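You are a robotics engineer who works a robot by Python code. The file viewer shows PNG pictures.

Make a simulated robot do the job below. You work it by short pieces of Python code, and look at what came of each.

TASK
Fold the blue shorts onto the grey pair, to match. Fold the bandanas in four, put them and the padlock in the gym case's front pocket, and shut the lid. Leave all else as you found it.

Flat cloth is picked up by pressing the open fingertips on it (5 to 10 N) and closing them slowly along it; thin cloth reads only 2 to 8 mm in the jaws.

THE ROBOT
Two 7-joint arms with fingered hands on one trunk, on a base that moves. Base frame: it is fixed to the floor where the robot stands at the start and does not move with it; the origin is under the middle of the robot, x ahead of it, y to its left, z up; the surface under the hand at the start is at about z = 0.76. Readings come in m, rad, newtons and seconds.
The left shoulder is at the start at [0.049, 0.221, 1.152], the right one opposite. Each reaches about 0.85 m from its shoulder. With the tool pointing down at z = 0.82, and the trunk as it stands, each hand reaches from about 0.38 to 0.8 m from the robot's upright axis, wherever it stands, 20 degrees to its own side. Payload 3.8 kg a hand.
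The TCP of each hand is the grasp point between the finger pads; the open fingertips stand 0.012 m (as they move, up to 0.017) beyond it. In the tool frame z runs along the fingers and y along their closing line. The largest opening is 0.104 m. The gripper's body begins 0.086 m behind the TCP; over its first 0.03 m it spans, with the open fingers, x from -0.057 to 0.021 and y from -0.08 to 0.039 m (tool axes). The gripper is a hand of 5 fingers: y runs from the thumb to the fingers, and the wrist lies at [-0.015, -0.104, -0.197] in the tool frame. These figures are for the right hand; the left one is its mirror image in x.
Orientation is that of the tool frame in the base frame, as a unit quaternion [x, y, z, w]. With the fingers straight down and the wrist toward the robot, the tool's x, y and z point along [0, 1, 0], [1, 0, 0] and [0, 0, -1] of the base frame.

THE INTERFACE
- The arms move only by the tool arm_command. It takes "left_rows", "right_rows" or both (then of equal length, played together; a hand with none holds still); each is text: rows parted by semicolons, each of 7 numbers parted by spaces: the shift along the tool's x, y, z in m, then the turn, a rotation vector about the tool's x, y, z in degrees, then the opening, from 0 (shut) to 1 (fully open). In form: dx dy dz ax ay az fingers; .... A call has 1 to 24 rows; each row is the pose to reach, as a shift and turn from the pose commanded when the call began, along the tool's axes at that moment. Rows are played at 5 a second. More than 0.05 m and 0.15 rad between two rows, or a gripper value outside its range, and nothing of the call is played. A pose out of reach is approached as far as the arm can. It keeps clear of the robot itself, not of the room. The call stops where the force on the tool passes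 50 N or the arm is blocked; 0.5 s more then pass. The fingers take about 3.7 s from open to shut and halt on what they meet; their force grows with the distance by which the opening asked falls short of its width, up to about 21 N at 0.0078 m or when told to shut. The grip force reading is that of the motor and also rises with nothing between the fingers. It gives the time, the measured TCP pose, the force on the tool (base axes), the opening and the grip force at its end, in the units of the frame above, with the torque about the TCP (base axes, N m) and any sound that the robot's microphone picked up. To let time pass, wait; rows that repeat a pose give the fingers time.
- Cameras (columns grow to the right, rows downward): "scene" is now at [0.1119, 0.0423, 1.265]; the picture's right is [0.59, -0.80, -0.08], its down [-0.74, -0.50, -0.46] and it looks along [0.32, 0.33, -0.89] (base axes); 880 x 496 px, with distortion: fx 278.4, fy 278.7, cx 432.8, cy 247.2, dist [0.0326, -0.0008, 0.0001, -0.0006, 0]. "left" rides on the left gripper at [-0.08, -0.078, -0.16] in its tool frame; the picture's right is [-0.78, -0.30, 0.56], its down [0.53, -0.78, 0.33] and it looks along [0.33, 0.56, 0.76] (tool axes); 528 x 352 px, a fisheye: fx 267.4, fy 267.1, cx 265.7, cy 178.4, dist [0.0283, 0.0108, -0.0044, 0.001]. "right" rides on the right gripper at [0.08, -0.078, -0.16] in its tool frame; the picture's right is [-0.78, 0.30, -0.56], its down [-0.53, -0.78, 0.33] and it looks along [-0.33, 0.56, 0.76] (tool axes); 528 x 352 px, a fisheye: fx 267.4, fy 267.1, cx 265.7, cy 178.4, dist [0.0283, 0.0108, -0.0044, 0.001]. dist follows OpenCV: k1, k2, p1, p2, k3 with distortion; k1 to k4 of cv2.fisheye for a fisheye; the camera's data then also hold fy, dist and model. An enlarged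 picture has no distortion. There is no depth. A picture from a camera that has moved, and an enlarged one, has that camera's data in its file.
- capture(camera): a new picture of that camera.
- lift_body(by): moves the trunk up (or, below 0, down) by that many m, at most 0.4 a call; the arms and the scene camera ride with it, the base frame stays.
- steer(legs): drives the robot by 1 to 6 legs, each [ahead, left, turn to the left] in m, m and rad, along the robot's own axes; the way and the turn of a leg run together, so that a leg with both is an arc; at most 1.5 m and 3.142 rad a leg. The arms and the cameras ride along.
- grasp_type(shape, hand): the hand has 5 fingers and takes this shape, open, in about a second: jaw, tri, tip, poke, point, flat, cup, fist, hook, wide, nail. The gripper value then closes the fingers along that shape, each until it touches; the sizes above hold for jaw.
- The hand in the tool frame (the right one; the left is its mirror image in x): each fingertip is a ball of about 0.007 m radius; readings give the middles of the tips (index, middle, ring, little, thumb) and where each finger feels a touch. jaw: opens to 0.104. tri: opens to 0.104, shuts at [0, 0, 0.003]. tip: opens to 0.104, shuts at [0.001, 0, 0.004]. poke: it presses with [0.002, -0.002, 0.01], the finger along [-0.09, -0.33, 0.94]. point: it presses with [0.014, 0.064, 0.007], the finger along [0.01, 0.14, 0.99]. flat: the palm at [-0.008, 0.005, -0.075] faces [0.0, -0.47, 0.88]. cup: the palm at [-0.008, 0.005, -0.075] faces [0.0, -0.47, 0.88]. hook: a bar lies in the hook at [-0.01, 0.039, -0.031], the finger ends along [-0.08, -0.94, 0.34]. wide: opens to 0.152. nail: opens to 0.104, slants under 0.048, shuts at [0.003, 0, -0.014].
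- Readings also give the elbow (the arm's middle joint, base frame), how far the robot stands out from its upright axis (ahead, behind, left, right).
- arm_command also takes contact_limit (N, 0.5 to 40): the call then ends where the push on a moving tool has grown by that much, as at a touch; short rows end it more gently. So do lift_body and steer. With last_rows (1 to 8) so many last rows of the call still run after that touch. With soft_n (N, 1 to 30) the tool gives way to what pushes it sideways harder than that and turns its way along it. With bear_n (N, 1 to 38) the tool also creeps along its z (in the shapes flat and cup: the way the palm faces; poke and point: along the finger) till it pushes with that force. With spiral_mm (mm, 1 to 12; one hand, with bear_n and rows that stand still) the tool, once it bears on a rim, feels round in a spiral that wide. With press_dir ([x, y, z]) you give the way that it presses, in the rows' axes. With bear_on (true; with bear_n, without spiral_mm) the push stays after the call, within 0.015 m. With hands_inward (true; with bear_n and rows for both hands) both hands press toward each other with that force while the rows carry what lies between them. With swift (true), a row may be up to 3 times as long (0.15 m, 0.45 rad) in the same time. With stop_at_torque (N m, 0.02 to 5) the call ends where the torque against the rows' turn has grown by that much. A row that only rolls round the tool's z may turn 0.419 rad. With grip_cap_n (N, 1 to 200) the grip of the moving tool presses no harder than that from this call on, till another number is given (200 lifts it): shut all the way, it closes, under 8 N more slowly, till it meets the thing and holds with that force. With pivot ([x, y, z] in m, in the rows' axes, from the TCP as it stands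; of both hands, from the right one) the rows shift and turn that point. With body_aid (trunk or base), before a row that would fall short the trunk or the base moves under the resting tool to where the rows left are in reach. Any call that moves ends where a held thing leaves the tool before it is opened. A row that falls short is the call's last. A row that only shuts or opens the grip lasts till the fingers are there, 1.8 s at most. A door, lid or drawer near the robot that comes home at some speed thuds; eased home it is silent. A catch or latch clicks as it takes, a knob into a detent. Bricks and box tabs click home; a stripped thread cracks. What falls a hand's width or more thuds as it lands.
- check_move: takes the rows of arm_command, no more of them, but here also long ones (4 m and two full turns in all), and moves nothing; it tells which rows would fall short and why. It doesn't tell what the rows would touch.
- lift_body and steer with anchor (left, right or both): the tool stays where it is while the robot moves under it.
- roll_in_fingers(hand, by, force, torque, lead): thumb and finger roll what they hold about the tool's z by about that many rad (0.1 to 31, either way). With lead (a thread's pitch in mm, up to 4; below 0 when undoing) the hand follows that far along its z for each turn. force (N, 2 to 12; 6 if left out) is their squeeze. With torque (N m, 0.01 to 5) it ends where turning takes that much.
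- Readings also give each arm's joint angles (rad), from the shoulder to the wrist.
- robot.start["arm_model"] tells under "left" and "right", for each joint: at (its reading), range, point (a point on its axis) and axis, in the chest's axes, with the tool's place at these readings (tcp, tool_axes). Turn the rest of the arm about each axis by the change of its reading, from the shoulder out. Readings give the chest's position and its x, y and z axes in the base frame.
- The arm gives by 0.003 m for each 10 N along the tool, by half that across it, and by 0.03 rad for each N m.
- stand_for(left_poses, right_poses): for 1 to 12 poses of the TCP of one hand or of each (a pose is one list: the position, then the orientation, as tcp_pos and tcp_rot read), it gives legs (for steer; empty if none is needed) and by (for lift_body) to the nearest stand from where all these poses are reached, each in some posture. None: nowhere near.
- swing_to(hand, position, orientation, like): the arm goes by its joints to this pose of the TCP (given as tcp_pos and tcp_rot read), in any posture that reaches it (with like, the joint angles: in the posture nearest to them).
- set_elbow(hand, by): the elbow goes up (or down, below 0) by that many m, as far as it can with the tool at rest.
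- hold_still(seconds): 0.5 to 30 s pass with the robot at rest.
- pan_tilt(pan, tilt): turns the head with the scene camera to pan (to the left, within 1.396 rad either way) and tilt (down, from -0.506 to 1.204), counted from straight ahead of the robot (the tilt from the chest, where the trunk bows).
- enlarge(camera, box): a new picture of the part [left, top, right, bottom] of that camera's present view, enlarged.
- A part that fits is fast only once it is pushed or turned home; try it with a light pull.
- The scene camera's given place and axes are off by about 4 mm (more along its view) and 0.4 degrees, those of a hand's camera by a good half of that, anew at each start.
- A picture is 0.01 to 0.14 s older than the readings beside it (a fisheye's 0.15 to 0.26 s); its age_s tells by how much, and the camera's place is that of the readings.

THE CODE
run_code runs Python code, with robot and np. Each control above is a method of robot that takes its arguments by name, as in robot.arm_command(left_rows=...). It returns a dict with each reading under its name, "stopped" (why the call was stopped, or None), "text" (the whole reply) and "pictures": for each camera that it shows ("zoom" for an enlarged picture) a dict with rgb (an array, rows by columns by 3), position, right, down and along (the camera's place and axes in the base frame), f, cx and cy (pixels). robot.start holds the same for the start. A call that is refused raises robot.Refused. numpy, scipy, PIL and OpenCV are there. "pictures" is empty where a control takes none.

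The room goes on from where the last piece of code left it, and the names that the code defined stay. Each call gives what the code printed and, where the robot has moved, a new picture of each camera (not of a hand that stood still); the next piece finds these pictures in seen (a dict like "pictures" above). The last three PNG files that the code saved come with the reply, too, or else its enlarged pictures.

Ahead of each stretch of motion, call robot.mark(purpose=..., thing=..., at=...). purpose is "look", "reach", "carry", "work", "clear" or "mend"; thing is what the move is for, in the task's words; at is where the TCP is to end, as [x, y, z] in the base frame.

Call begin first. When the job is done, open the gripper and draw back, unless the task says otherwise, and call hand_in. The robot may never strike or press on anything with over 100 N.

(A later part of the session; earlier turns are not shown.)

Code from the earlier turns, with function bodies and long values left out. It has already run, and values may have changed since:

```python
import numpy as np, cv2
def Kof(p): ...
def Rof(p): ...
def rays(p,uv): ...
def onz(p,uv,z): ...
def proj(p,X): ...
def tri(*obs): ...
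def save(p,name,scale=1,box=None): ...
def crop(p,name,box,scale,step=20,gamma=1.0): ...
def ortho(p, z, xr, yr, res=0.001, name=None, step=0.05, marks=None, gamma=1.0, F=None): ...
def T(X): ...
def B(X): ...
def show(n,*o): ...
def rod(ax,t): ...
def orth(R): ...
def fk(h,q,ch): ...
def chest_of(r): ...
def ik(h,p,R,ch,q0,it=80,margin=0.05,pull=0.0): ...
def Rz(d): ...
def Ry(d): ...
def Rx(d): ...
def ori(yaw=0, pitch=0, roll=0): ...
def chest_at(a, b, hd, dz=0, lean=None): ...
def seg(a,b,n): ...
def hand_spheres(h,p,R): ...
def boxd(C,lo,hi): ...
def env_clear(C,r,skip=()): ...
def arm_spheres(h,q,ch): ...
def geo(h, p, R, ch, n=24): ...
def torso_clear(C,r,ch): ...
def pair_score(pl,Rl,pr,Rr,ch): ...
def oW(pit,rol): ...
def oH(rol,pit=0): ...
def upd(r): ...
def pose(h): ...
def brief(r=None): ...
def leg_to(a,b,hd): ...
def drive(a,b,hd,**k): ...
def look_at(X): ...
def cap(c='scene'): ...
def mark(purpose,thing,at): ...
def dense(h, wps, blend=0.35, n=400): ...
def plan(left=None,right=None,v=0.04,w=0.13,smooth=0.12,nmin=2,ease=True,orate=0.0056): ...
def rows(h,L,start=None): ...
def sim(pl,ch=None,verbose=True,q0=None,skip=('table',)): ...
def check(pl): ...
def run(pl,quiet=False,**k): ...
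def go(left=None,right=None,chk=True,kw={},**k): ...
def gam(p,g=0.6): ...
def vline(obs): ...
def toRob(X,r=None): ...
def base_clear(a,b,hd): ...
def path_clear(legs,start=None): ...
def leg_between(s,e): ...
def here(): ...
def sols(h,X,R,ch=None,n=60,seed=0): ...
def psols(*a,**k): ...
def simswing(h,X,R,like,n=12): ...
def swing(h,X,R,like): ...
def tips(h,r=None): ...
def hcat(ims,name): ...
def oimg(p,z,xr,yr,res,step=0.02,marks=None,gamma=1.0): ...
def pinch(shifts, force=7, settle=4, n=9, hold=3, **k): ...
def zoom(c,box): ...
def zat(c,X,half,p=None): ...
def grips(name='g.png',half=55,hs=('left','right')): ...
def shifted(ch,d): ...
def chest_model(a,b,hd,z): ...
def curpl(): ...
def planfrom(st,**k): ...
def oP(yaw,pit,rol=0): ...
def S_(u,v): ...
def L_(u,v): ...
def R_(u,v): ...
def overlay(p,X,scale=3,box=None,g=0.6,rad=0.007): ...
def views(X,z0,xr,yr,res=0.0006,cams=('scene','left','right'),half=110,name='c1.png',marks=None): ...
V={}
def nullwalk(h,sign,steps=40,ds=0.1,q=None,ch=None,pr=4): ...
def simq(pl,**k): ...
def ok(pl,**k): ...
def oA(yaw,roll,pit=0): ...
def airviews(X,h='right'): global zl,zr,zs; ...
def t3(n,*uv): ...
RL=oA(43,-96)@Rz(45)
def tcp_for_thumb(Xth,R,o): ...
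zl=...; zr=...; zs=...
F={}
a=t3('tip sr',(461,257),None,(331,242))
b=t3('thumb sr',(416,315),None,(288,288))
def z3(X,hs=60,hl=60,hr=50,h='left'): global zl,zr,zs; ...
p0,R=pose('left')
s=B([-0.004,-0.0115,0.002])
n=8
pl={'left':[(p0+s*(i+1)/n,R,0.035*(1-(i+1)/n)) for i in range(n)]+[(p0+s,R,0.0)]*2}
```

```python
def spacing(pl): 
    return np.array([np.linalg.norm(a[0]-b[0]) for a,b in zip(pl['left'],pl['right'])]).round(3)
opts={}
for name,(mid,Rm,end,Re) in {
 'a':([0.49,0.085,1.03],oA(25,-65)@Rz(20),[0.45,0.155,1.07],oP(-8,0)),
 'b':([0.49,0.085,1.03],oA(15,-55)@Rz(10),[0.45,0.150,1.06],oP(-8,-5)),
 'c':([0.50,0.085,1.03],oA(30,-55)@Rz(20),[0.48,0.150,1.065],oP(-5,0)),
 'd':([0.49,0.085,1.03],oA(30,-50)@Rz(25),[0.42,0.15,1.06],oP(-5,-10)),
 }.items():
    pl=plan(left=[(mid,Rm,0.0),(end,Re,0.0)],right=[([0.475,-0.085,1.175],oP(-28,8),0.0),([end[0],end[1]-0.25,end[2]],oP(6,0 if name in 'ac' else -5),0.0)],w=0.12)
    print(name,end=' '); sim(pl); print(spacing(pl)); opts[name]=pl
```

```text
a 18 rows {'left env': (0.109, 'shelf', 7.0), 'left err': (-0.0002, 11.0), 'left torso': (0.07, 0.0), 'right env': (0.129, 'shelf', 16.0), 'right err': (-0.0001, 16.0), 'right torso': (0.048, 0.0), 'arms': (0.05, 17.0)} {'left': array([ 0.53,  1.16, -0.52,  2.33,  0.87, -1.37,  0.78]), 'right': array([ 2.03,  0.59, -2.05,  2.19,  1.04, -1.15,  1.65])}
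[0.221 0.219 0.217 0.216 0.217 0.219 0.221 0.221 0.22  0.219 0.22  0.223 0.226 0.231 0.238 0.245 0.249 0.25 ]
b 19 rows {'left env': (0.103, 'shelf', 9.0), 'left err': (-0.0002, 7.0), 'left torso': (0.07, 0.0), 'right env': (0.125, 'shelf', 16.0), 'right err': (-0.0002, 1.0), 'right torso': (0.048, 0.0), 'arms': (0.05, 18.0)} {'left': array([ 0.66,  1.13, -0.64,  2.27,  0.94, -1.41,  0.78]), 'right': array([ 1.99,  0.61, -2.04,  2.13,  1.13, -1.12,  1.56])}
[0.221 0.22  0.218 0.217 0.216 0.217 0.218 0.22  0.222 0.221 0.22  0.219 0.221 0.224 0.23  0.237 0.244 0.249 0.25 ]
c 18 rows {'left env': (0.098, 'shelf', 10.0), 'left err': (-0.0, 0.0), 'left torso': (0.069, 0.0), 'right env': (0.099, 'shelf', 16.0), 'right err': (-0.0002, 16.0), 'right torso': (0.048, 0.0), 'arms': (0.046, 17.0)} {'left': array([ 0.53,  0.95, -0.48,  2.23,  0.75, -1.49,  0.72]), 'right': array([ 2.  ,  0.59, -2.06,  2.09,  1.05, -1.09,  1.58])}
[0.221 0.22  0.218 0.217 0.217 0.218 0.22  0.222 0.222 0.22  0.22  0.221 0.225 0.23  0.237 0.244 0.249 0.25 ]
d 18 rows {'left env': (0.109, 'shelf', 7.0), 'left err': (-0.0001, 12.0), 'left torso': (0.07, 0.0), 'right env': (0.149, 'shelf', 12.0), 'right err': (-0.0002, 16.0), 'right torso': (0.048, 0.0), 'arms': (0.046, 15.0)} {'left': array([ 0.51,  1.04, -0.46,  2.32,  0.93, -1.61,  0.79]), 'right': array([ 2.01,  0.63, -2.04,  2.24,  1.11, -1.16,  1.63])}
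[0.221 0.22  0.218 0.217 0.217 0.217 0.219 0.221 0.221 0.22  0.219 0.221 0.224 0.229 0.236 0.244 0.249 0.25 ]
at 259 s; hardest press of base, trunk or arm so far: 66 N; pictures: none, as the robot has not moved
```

```python
def both(way,bc=0.03,half=0.137,toe=6,o=0.0):
    L=[([a,bc+half,z],oP(-toe,p),o) for a,z,p in way]; Rr=[([a,bc-half,z],oP(toe,p),o) for a,z,p in way]
    return L,Rr
L0=[([0.49,0.085,1.03],oA(30,-50)@Rz(25),0.0),([0.42,0.155,1.065],oP(-5,-10),0.0)]
R0w=[([0.475,-0.085,1.175],oP(-28,8),0.0),([0.42,-0.095,1.065],oP(6,-10),0.0)]
way=[(0.37,1.06,-18),(0.375,1.02,-18),(0.55,0.865,-12),(0.66,0.80,3),(0.655,0.815,5),(0.57,0.885,12),(0.46,0.815,22),(0.42,0.785,26)]
for k in range(1,len(way)+1):
    L,Rr=both(way[:k]); print(way[k-1],end=' '); sim(plan(left=L0+L,right=R0w+Rr,w=0.12))
```

```text
(0.37, 1.06, -18) 19 rows {'left env': (0.109, 'shelf', 7.0), 'left err': (-0.0001, 6.0), 'left torso': (0.07, 0.0), 'right env': (0.147, 'shelf', 12.0), 'right err': (-0.0, 0.0), 'right torso': (0.048, 0.0), 'arms': (0.049, 14.0)} {'left': array([ 0.41,  1.17, -0.35,  2.39,  1.13, -1.62,  0.79]), 'right': array([ 1.99,  0.68, -1.98,  2.26,  1.37, -1.19,  1.51])}
(0.375, 1.02, -18) 20 rows {'left env': (0.109, 'shelf', 7.0), 'left err': (-0.0001, 6.0), 'left torso': (0.07, 0.0), 'right env': (0.147, 'shelf', 12.0), 'right err': (-0.0, 0.0), 'right torso': (0.048, 0.0), 'arms': (0.049, 14.0)} {'left': array([ 0.33,  1.17, -0.4 ,  2.35,  1.03, -1.53,  0.78]), 'right': array([ 1.92,  0.65, -2.04,  2.23,  1.26, -1.14,  1.55])}
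(0.55, 0.865, -12) 26 rows {'left env': (0.069, 'shelf', 25.0), 'left err': (-0.0001, 12.0), 'left torso': (0.07, 0.0), 'right env': (0.055, 'caseL', 25.0), 'right err': (-0.0001, 25.0), 'right torso': (0.048, 0.0), 'arms': (0.048, 15.0)} {'left': array([ 0.56,  0.68, -0.7 ,  1.53,  0.68, -1.17,  0.43]), 'right': array([ 1.54,  0.35, -2.14,  1.41,  1.12, -0.77,  1.29])}
(0.66, 0.8, 3) 29 rows {'left env': (0.051, 'shelf', 26.0), 'left err': (-0.0001, 7.0), 'left torso': (0.07, 0.0), 'right env': (0.041, 'caseL', 26.0), 'right err': (-0.0002, 28.0), 'right torso': (0.048, 0.0), 'arms': (0.049, 15.0)} {'left': array([ 0.7 ,  0.41, -0.75,  0.93,  0.55, -0.66,  0.28]), 'right': array([ 1.28,  0.08, -2.15,  0.75,  0.92, -0.48,  1.28])}
(0.655, 0.815, 5) 30 rows {'left env': (0.052, 'shelf', 26.0), 'left err': (-0.0001, 12.0), 'left torso': (0.069, 0.0), 'right env': (0.041, 'caseL', 27.0), 'right err': (-0.0002, 1.0), 'right torso': (0.048, 0.0), 'arms': (0.048, 15.0)} {'left': array([ 0.65,  0.46, -0.73,  1.06,  0.5 , -0.68,  0.34]), 'right': array([ 1.33,  0.14, -2.16,  0.9 ,  0.77, -0.53,  1.45])}
(0.57, 0.885, 12) 33 rows {'left env': (0.053, 'shelf', 26.0), 'left err': (-0.0001, 12.0), 'left torso': (0.069, 0.0), 'right env': (0.042, 'caseL', 27.0), 'right err': (-0.0002, 1.0), 'right torso': (0.048, 0.0), 'arms': (0.048, 15.0)} {'left': array([ 0.33,  0.75, -0.61,  1.74,  0.29, -0.82,  0.65]), 'right': array([ 1.51,  0.42, -2.16,  1.63,  0.35, -0.92,  1.84])}
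(0.46, 0.815, 22) 36 rows {'left env': (0.052, 'shelf', 26.0), 'left err': (-0.0001, 12.0), 'left torso': (0.069, 0.0), 'right env': (0.041, 'caseL', 34.0), 'right err': (-0.0002, 1.0), 'right torso': (0.048, 0.0), 'arms': (0.048, 15.0)} {'left': array([-0.24,  0.71, -0.42,  1.9 , -0.37, -0.53,  1.01]), 'right': array([ 1.25,  0.42, -2.27,  1.79, -0.15, -1.29,  2.15])}
(0.42, 0.785, 26) 37 rows {'left env': (0.052, 'shelf', 26.0), 'left err': (-0.0001, 12.0), 'left torso': (0.069, 0.0), 'right env': (0.036, 'caseL', 35.0), 'right err': (-0.0002, 28.0), 'right torso': (0.048, 0.0), 'arms': (0.048, 15.0)} {'left': array([-0.44,  0.53, -0.28,  1.86, -0.72, -0.34,  1.13]), 'right': array([ 1.13,  0.37, -2.33,  1.75, -0.29, -1.43,  2.24])}
at 259 s; hardest press of base, trunk or arm so far: 66 N; pictures: none, as the robot has not moved
```

```python
L0=[([0.48,0.085,1.03],oA(30,-50)@Rz(25),0.0),([0.41,0.155,1.065],oP(-5,-10),0.0)]
R0w=[([0.47,-0.085,1.175],oP(-28,8),0.0),([0.41,-0.095,1.07],oP(6,-10),0.0)]
L,Rr=both([(0.375,1.062,-18)],half=0.13)
pl=plan(left=L0+L,right=R0w+Rr,w=0.10); print(spacing(pl))
if ok(pl):
    mark('work','red bandana',[0.375,-0.10,1.062]); run(pl)
    a=zat('scene',[0.38,0.03,0.95],190); save(gam(a,0.75),'c1.png') if False else hcat([gam(a,0.75)],'c1.png'); grips()
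```

```text
[0.221 0.22  0.218 0.217 0.216 0.216 0.217 0.218 0.22  0.222 0.221 0.22  0.22  0.22  0.223 0.226 0.23  0.236 0.242 0.249 0.256 0.259 0.26 ]
23 rows {'left env': (0.118, 'shelf', 7.0), 'left err': (-0.0, 0.0), 'left torso': (0.069, 0.0), 'right env': (0.156, 'shelf', 14.0), 'right err': (-0.0001, 1.0), 'right torso': (0.047, 0.0), 'arms': (0.048, 18.0)} {'left': array([ 0.45,  1.12, -0.38,  2.37,  1.11, -1.67,  0.79]), 'right': array([ 1.99,  0.65, -1.96,  2.23,  1.39, -1.2 ,  1.51])}
check: every row is in reach
t 264.8 stopped: None
  left T [0.3749 0.1599 1.0626] z [-0.31  0.   -0.95] y [ 0.95 -0.11 -0.31] F [ 0.3 -0.8  0. ] open 0.0 grip 20.9 elbow [0.13 0.42 1.18] q [ 0.44  1.11 -0.37  2.38  1.1  -1.67  0.79]
  right T [ 0.3751 -0.0997  1.0616] z [-0.31  0.   -0.95] y [ 0.95  0.1  -0.3 ] F [-1.   1.2 -0.8] open 0.0 grip 21.4 elbow [ 0.28 -0.44  1.38] q [ 2.    0.65 -1.98  2.23  1.39 -1.19  1.51]
  robot T [ 0.034 -0.063] hd -0.4 chest z 1.2909 lean 1.5
  > left joints allow a turn about the tool's z of: [3.665, -2.443]
  > right joints allow a turn about the tool's z of: [2.269, -4.014]
  > hardest press of base, trunk or arm so far: 66 N
  > stops so far: 2
at 266 s; hardest press of base, trunk or arm so far: 66 N; pictures: scene, right, left, c1.png, g.png
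```

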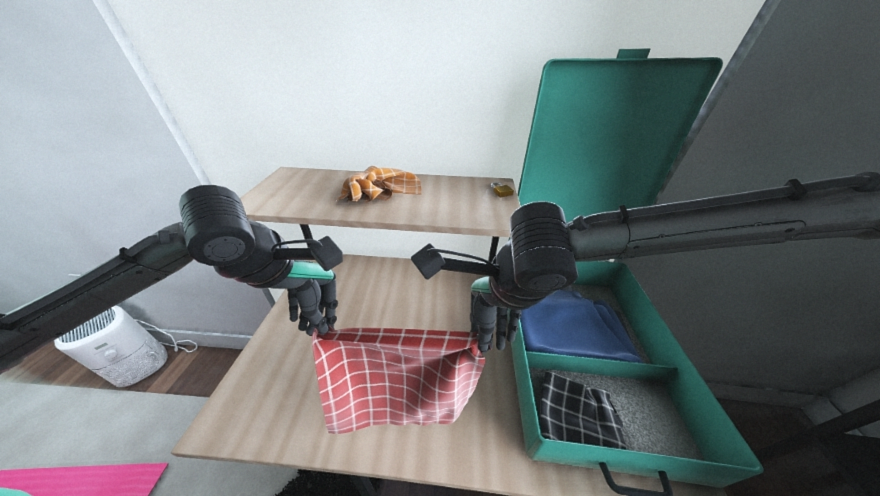

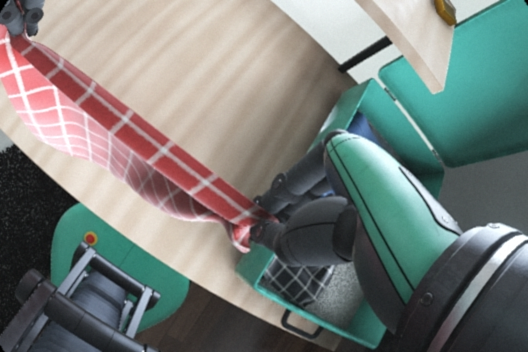

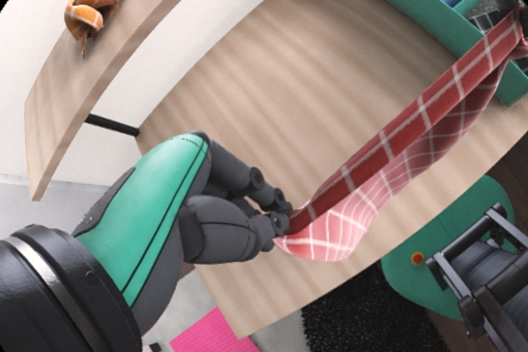

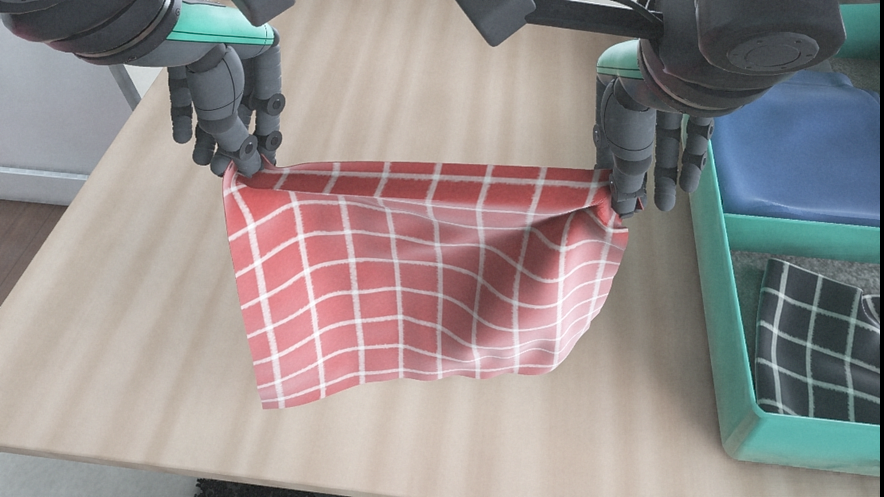

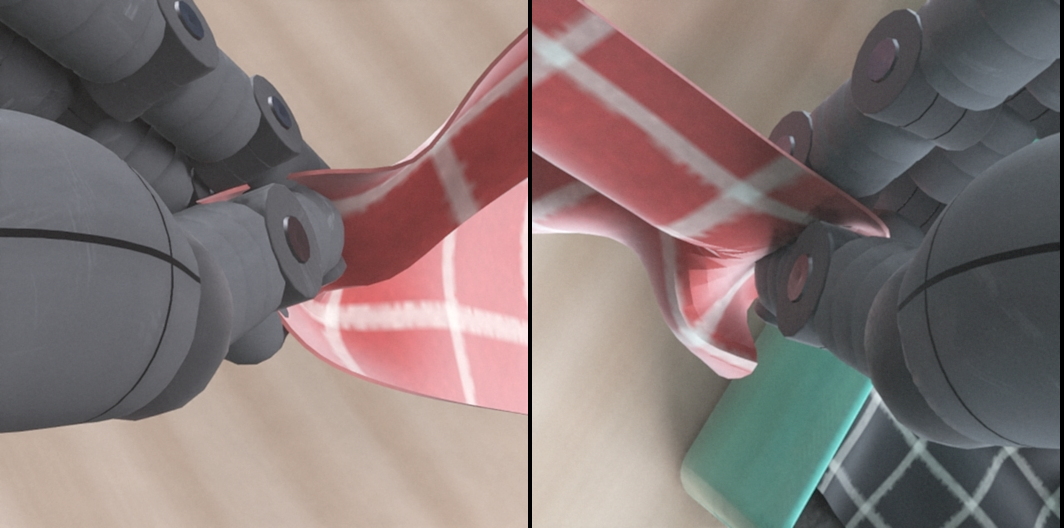

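```python
X=np.array([0.36,-0.07,0.88])
zs=zat('scene',X,90); zl=zat('left',X,100); zr=zat('right',X,100)
crop(zs,'c1.png',(120,0,760,497),1.6,step=50,gamma=0.7); crop(zl,'c2.png',(0,0,528,528),1.6,step=50,gamma=0.7); crop(zr,'c3.png',(0,0,528,528),1.6,step=50,gamma=0.7)
for p in (zs,zl,zr): print(T(p['position']).round(3))
```

```text
[ 0.131 -0.049  1.435]
[0.342 0.088 1.24 ]
[ 0.342 -0.029  1.241]
at 267 s; hardest press of base, trunk or arm so far: 66 N; pictures: c1.png, c2.png, c3.png
```

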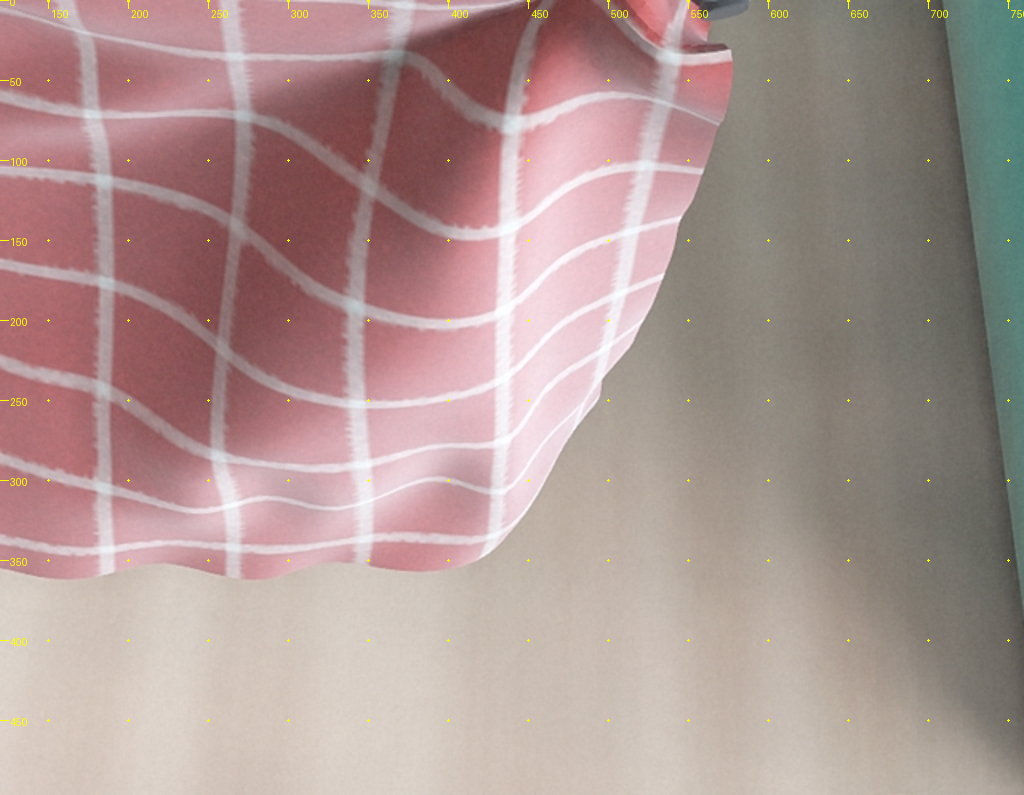

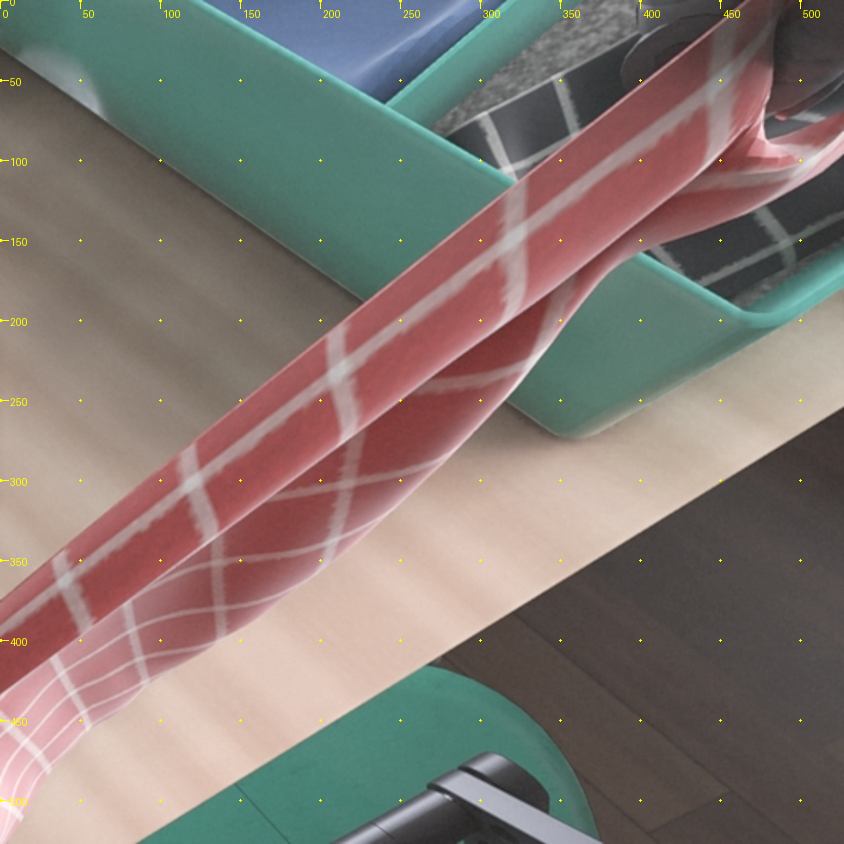

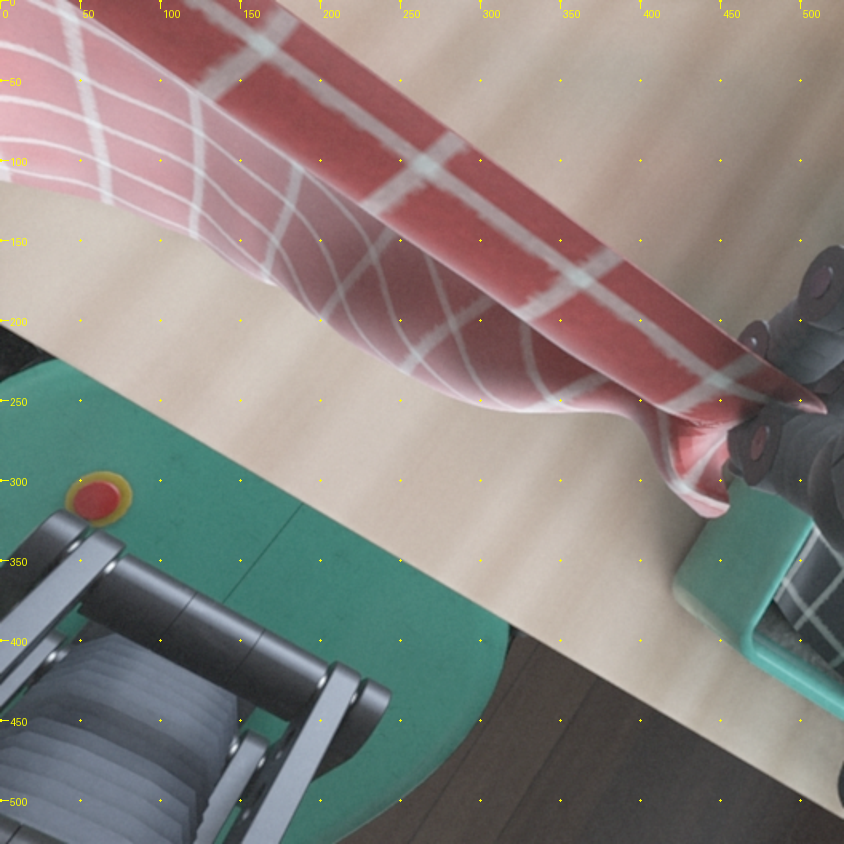

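```python
L=[];Rr=[]
for (a,z,p),bc in zip([(0.378,1.02,-18),(0.55,0.865,-12),(0.66,0.80,3)],(0.042,0.045,0.045)):
    l,r=both([(a,z,p)],bc=bc,half=0.13); L+=l; Rr+=r
pl=plan(left=L,right=Rr,v=0.03)
if ok(pl):
    mark('work','red bandana',[0.66,-0.085,0.80]); run(pl)
    views([0.53,0.04,0.77],0.765,(0.34,0.72),(-0.16,0.24),res=0.0008,half=130); grips()
```

```text
16 rows {'left env': (0.052, 'shelf', 12.0), 'left err': (-0.0001, 15.0), 'left torso': (0.097, 15.0), 'right env': (0.052, 'shelf', 12.0), 'right err': (-0.0002, 15.0), 'right torso': (0.056, 15.0), 'arms': (0.057, 1.0)} {'left': array([ 0.69,  0.41, -0.73,  0.93,  0.56, -0.66,  0.25]), 'right': array([ 1.26,  0.01, -2.16,  0.67,  0.97, -0.48,  1.26])}
check: every row is in reach
t 270.8 stopped: None
  left T [0.6595 0.1763 0.7992] z [ 0.05  0.   -1.  ] y [ 0.99 -0.1   0.05] F [0.2 0.1 0.3] open 0.0 grip 21.0 elbow [0.24 0.26 1.09] q [ 0.69  0.42 -0.72  0.94  0.55 -0.66  0.26]
  right T [ 0.659  -0.0867  0.7999] z [ 0.05 -0.   -1.  ] y [0.99 0.11 0.05] F [-0.1  0.  -0.2] open 0.0 grip 21.3 elbow [ 0.32 -0.27  1.17] q [ 1.23  0.04 -2.03  0.69  0.89 -0.52  1.2 ]
  robot T [ 0.034 -0.063] hd -0.4 chest z 1.2901 lean 1.5
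  > left joints allow a turn about the tool's z of: [0.524, -1.222]
  > right joints allow a turn about the tool's z of: [0.524, -0.175]
  > hardest press of base, trunk or arm so far: 66 N
  > stops so far: 2
at 271 s; hardest press of base, trunk or arm so far: 66 N; pictures: scene, right, left, c1.png, g.png
```

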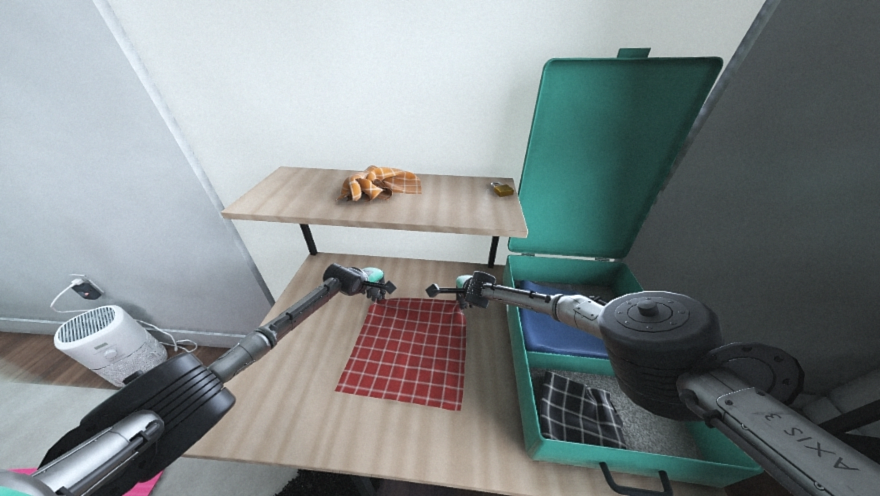

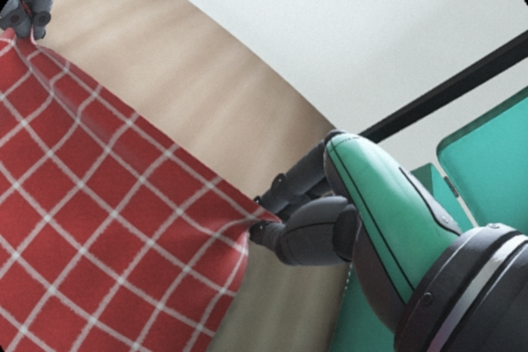

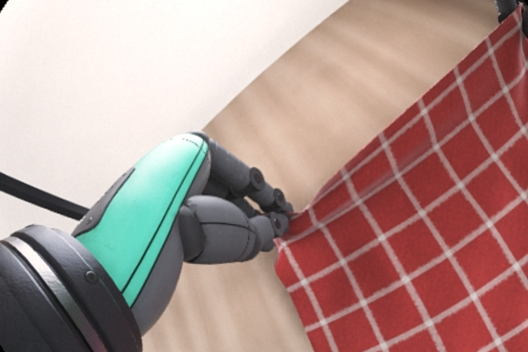

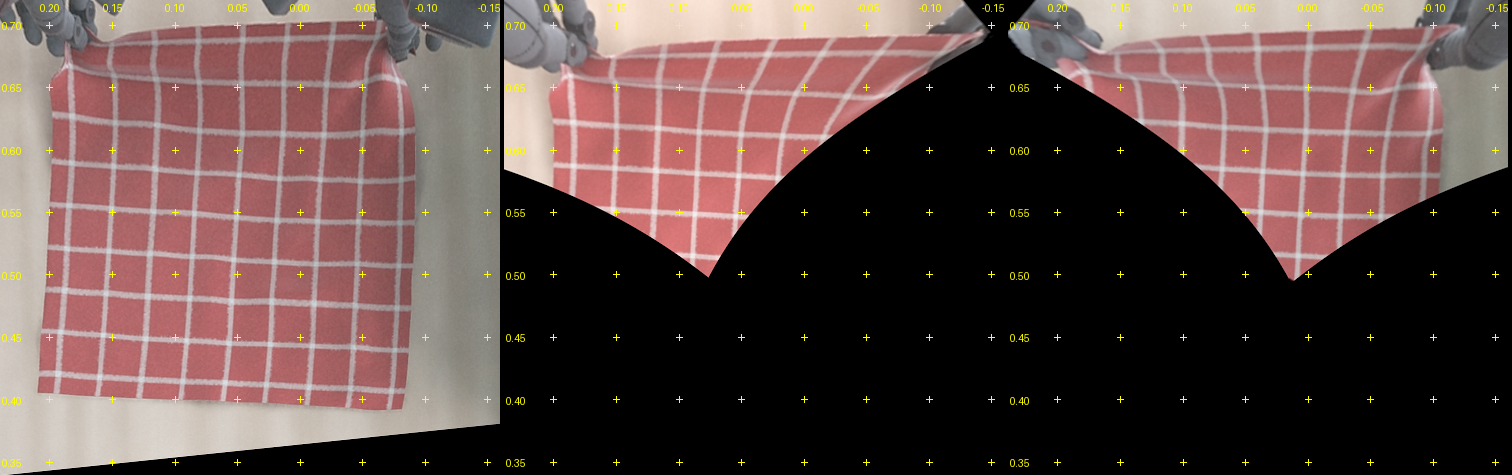

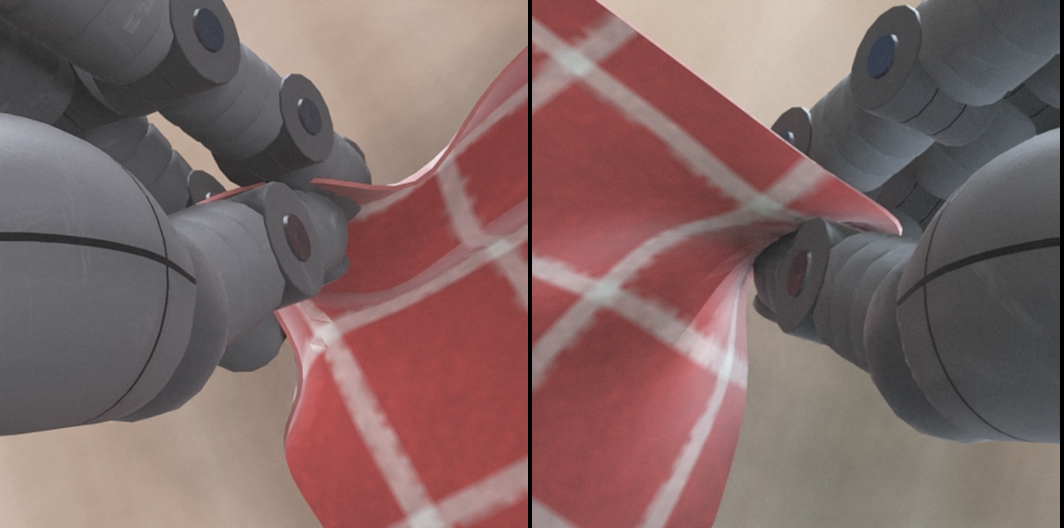

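```python
def fw(way):
    L=[];Rr=[]
    for a,z,p,bc,da in way:
        L.append(([a+da,bc+0.132,z],oP(-6,p),0.0)); Rr.append(([a-da,bc-0.132,z],oP(6,p),0.0))
    return L,Rr
way=[(0.652,0.815,5,0.046,0.001),(0.56,0.885,14,0.052,0.004),(0.45,0.815,28,0.057,0.006)]
for p in (26,34,40):
    L,Rr=fw(way+[(0.41,0.785,p,0.057,0.006)]); sim(plan(left=L,right=Rr,v=0.03))
L,Rr=fw(way); pl=plan(left=L,right=Rr,v=0.03)
if ok(pl):
    mark('work','red bandana',[0.444,-0.075,0.815]); run(pl)
    views([0.47,0.05,0.77],0.765,(0.34,0.60),(-0.14,0.26),res=0.0007,half=120); grips()
```

```text
13 rows {'left env': (0.056, 'shelf', 0.0), 'left err': (-0.0001, 7.0), 'left torso': (0.099, 0.0), 'right env': (0.055, 'shelf', 0.0), 'right err': (-0.0001, 0.0), 'right torso': (0.047, 12.0), 'arms': (0.06, 0.0)} {'left': array([-0.49,  0.5 , -0.18,  1.86, -0.6 , -0.26,  0.99]), 'right': array([ 1.06,  0.31, -2.27,  1.73, -0.28, -1.48,  2.19])}
13 rows {'left env': (0.056, 'shelf', 0.0), 'left err': (-0.0002, 10.0), 'left torso': (0.068, 12.0), 'right env': (0.055, 'shelf', 0.0), 'right err': (-0.0001, 0.0), 'right torso': (0.031, 12.0), 'arms': (0.06, 0.0)} {'left': array([-0.54,  0.2 ,  0.01,  1.78, -0.86,  0.03,  0.97]), 'right': array([ 1.01,  0.26, -2.31,  1.65, -0.41, -1.58,  2.24])}
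13 rows {'left env': (0.056, 'shelf', 0.0), 'left err': (-0.0002, 9.0), 'left torso': (0.028, 12.0), 'right env': (0.055, 'shelf', 0.0), 'right err': (-0.0001, 0.0), 'right torso': (0.022, 12.0), 'arms': (0.06, 0.0)} {'left': array([-0.51, -0.04,  0.18,  1.71, -0.96,  0.3 ,  0.87]), 'right': array([ 0.96,  0.22, -2.34,  1.58, -0.49, -1.66,  2.27])}
12 rows {'left env': (0.056, 'shelf', 0.0), 'left err': (-0.0001, 7.0), 'left torso': (0.099, 0.0), 'right env': (0.055, 'shelf', 0.0), 'right err': (-0.0001, 0.0), 'right torso': (0.061, 0.0), 'arms': (0.06, 0.0)} {'left': array([-0.38,  0.57, -0.23,  1.87, -0.51, -0.33,  0.97]), 'right': array([ 1.14,  0.33, -2.24,  1.74, -0.25, -1.44,  2.15])}
check: every row is in reach
t 273.8 stopped: None
  left T [0.4562 0.1895 0.8163] z [ 0.47 -0.   -0.88] y [ 0.88 -0.11  0.46] F [-0.1  0.1  0.2] open 0.0 grip 21.4 elbow [-0.02  0.31  1.05] q [-0.39  0.55 -0.21  1.87 -0.47 -0.33  0.92]
  right T [ 0.4437 -0.0743  0.8146] z [ 0.47 -0.01 -0.88] y [0.88 0.1  0.46] F [ 0.9 -0.4  0.9] open 0.0 grip 21.1 elbow [ 0.29 -0.36  1.14] q [ 1.09  0.36 -2.17  1.74 -0.29 -1.43  2.09]
  robot T [ 0.034 -0.063] hd -0.4 chest z 1.2907 lean 1.5
  > left joints allow a turn about the tool's z of: [5.061, -0.698]
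  > right joints allow a turn about the tool's z of: [2.269, -1.745]
  > hardest press of base, trunk or arm so far: 66 N
  > stops so far: 2
at 274 s; hardest press of base, trunk or arm so far: 66 N; pictures: scene, right, left, c1.png, g.png
```

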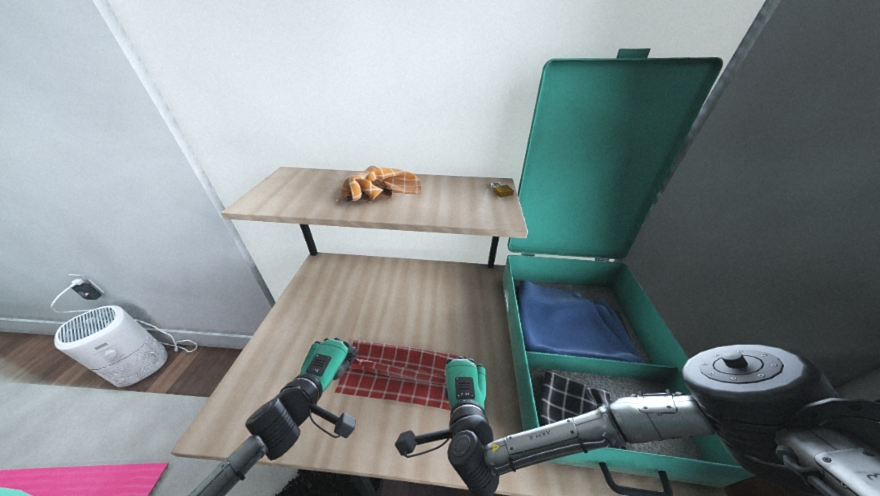

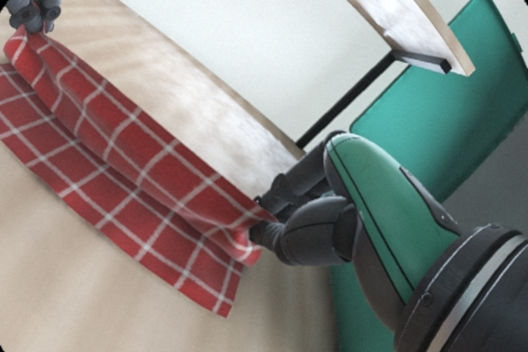

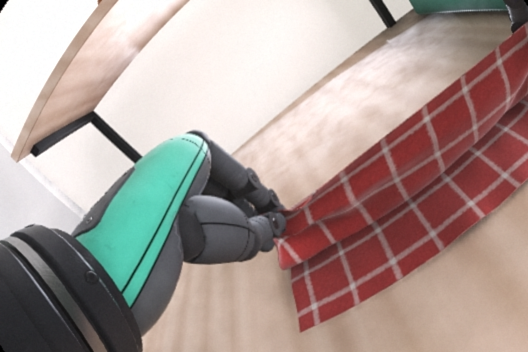

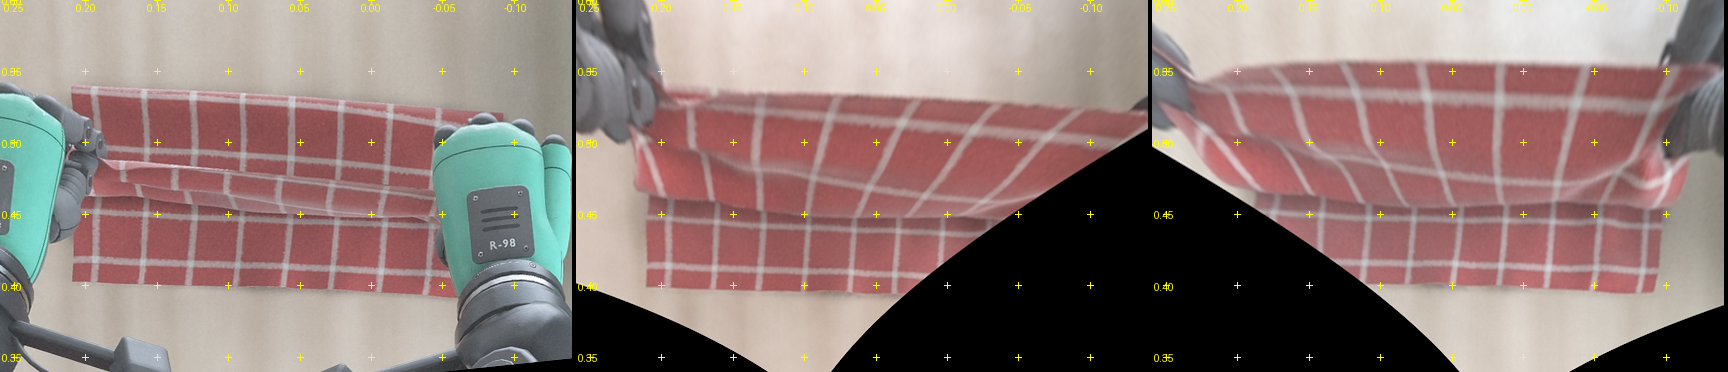

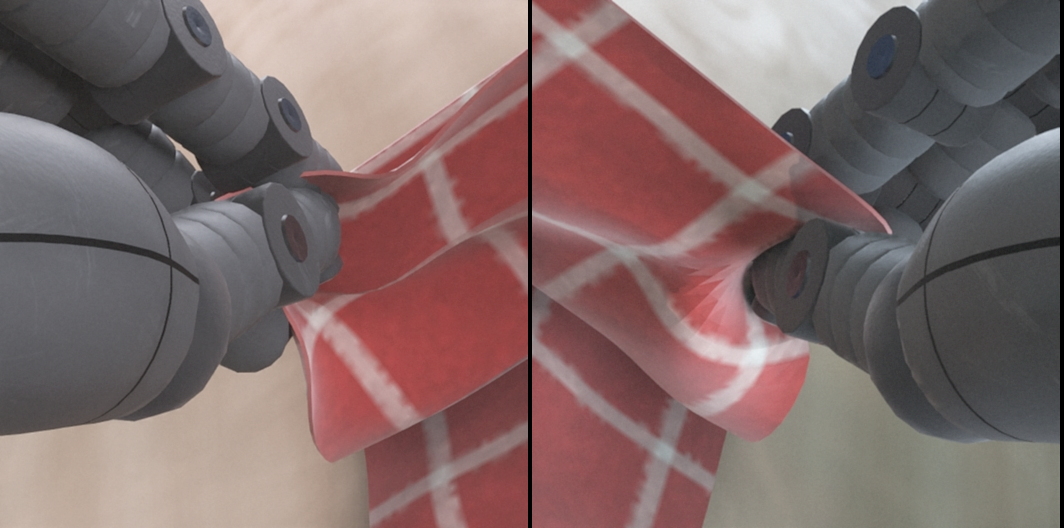

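```python
XL=np.array([0.410,0.194,0.784]); XR=np.array([0.395,-0.077,0.784])
pl=plan(left=[([0.425,0.193,0.802],oP(-6,29),0.0),(XL,oP(-6,29),0.0)],right=[([0.41,-0.076,0.802],oP(6,29),0.0),(XR,oP(6,29),0.0)],v=0.018)
sim(pl)
if check(pl):
    mark('work','red bandana',XR); run(pl,contact_limit=12)
    d=np.array([-0.014,0,0.002])
    pl=plan(left=[(XL+d,oP(-6,29),0.028),(XL+[-0.03,0.01,0.05],oP(-6,18),0.036),([0.40,0.25,0.90],oP(-5,8),0.045)],
            right=[(XR+d,oP(6,29),0.028),(XR+[-0.03,0.0,0.05],oP(10,18),0.036),([0.40,-0.07,0.88],oP(35,5),0.05)],v=0.03)
    if ok(pl):
        mark('clear','red bandana',[0.40,-0.07,0.88]); run(pl)
        views([0.47,0.05,0.77],0.768,(0.34,0.60),(-0.14,0.26),res=0.0007,half=120)
        hcat([gam(V['scene'],0.7)],'c2.png')
```

```text
5 rows {'left env': (0.237, 'shelf', 0.0), 'left err': (-0.0001, 0.0), 'left torso': (0.096, 4.0), 'right env': (0.069, 'caseL', 3.0), 'right err': (-0.0, 0.0), 'right torso': (0.032, 4.0), 'arms': (0.061, 0.0)} {'left': array([-0.54,  0.38, -0.09,  1.83, -0.64, -0.13,  0.92]), 'right': array([ 0.98,  0.33, -2.23,  1.71, -0.4 , -1.52,  2.16])}
check: every row is in reach
t 277.2 stopped: None
  left T [0.4096 0.1931 0.7833] z [ 0.48 -0.01 -0.88] y [ 0.87 -0.11  0.48] F [-0.3 -3.   0.8] open 0.0 grip 21.0 elbow [-0.07  0.27  1.04] q [-0.54  0.38 -0.09  1.83 -0.62 -0.13  0.9 ]
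  right T [ 0.3956 -0.0757  0.7835] z [ 0.49  0.   -0.87] y [0.87 0.1  0.48] F [1.9 3.2 0.7] open 0.0 grip 21.2 elbow [ 0.26 -0.36  1.1 ] q [ 0.94  0.36 -2.18  1.71 -0.44 -1.5   2.12]
  robot T [ 0.034 -0.063] hd -0.4 chest z 1.2912 lean 1.4
  > left joints allow a turn about the tool's z of: [5.061, -0.524]
  > right joints allow a turn about the tool's z of: [2.269, -1.92]
  > hardest press of base, trunk or arm so far: 66 N
  > stops so far: 2
13 rows {'left env': (0.209, 'shelf', 12.0), 'left err': (-0.0002, 7.0), 'left torso': (0.094, 4.0), 'right env': (0.07, 'caseL', 0.0), 'right err': (-0.0002, 5.0), 'right torso': (0.02, 5.0), 'arms': (0.068, 0.0)} {'left': array([-0.69,  1.26,  0.07,  2.24,  0.25, -0.66,  0.99]), 'right': array([ 1.45,  0.6 , -2.15,  2.08,  0.25, -0.89,  1.5 ])}
check: every row is in reach
t 280.4 stopped: None
  left T [0.4005 0.2504 0.9002] z [ 0.15 -0.   -0.99] y [ 0.99 -0.08  0.15] F [0.1 0.6 0.2] open 0.0437 grip 0.1 elbow [0.01 0.44 1.2 ] q [-0.7   1.24  0.09  2.25  0.25 -0.66  0.98]
  right T [ 0.4001 -0.0708  0.8802] z [ 0.09 -0.   -1.  ] y [0.82 0.57 0.07] F [ 0.2 -0.1  0.2] open 0.0478 grip 0.2 elbow [ 0.3  -0.43  1.24] q [ 1.45  0.61 -2.15  2.09  0.25 -0.89  1.49]
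  robot T [ 0.034 -0.063] hd -0.4 chest z 1.2909 lean 1.5
  > left joints allow a turn about the tool's z of: [0.349, -2.269]
  > right joints allow a turn about the tool's z of: [2.094, -0.873]
  > hardest press of base, trunk or arm so far: 66 N
  > stops so far: 2
at 280 s; hardest press of base, trunk or arm so far: 66 N; pictures: scene, right, left, c1.png, c2.png
```

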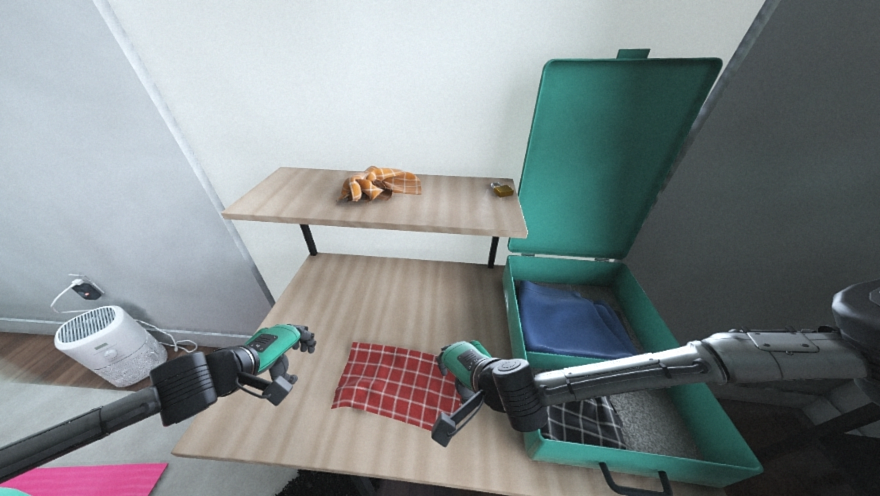

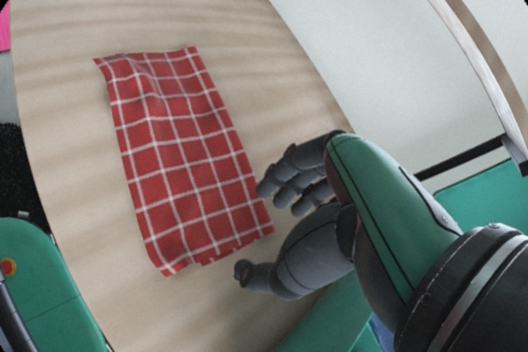

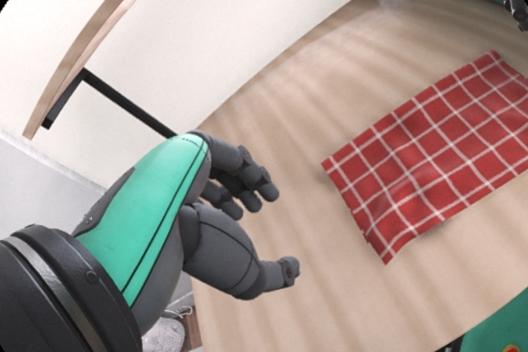

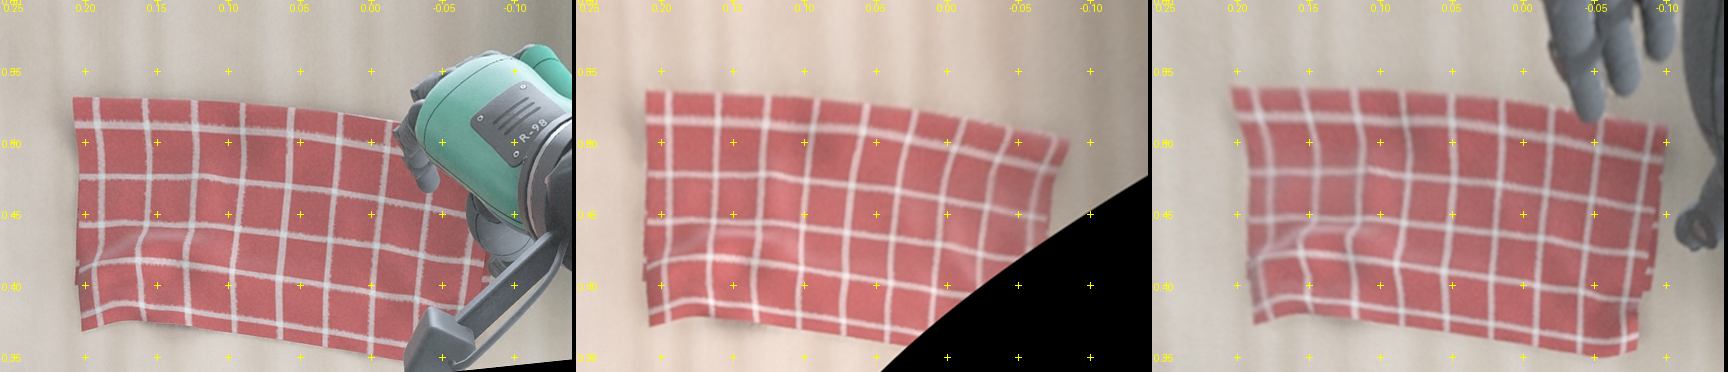

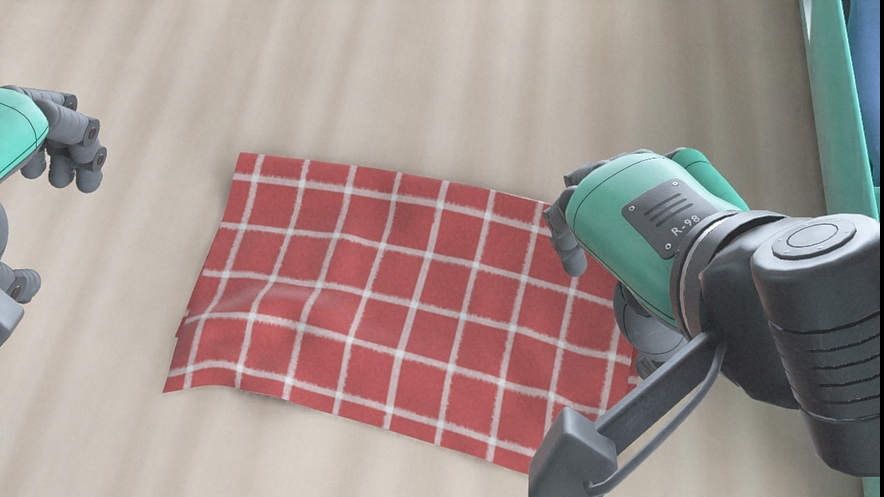

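```python
XL=np.array([0.3795,0.190,0.773]); XR=np.array([0.3665,-0.062,0.773])
pl=plan(left=[(XL+[0,0.005,0.045],oP(-6,0),0.032),(XL+[0,0,0.012],oP(-6,0),0.032)],right=[(XR+[0,0,0.045],oP(4,0),0.036),(XR+[0,0,0.012],oP(4,0),0.036)],v=0.03)
if ok(pl):
    mark('mend','red bandana',XR); run(pl)
    ims=[]
    for h,X in (('left',XL),('right',XR)):
        p=zat(h,X,90); tr=tips(h)
        ims.append(oimg(p,0.765,(X[0]-0.05,X[0]+0.07),(X[1]-0.06,X[1]+0.06),0.00025,step=0.02,gamma=0.6,marks=[tuple(t[:2]) for t in tr[[0,1,2,4]]])); print(tr)
    hcat(ims,'c1.png')
```

```text
8 rows {'left env': (0.21, 'shelf', 0.0), 'left err': (-0.0001, 0.0), 'left torso': (0.148, 6.0), 'right env': (0.086, 'caseL', 5.0), 'right err': (-0.0, 0.0), 'right torso': (0.083, 5.0), 'arms': (0.047, 7.0)} {'left': array([-0.25,  0.93, -0.47,  2.  ,  0.15, -0.75,  0.82]), 'right': array([ 1.09,  0.4 , -2.06,  1.84,  0.18, -1.26,  1.92])}
check: every row is in reach
t 282.4 stopped: None
  left T [0.3787 0.1903 0.7849] z [ 0.    0.01 -1.  ] y [ 0.99 -0.1   0.  ] F [0.2 0.4 0.4] open 0.0311 grip 0.0 elbow [0.02 0.38 1.1 ] q [-0.27  0.91 -0.45  2.    0.15 -0.76  0.8 ]
  right T [ 0.3659 -0.0623  0.7854] z [ 0. -0. -1.] y [1.   0.07 0.  ] F [-0.1 -0.1  0.1] open 0.035 grip 0.0 elbow [ 0.29 -0.37  1.14] q [ 1.09  0.4  -2.06  1.85  0.18 -1.27  1.92]
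  robot T [ 0.034 -0.063] hd -0.4 chest z 1.2908 lean 1.5
  > left joints allow a turn about the tool's z of: [0.524, -2.443]
  > right joints allow a turn about the tool's z of: [1.92, -6.283]
  > hardest press of base, trunk or arm so far: 66 N
  > stops so far: 2
[[0.401  0.182  0.7806]
 [0.4032 0.1991 0.7811]
 [0.4059 0.2159 0.7841]
 [0.4093 0.2297 0.797 ]
 [0.3548 0.1933 0.7823]]
[[ 0.3919 -0.055   0.7811]
 [ 0.3917 -0.0716  0.7815]
 [ 0.3933 -0.0885  0.7861]
 [ 0.397  -0.1037  0.7974]
 [ 0.3398 -0.0639  0.7823]]
at 282 s; hardest press of base, trunk or arm so far: 66 N; pictures: scene, right, left, c1.png
```

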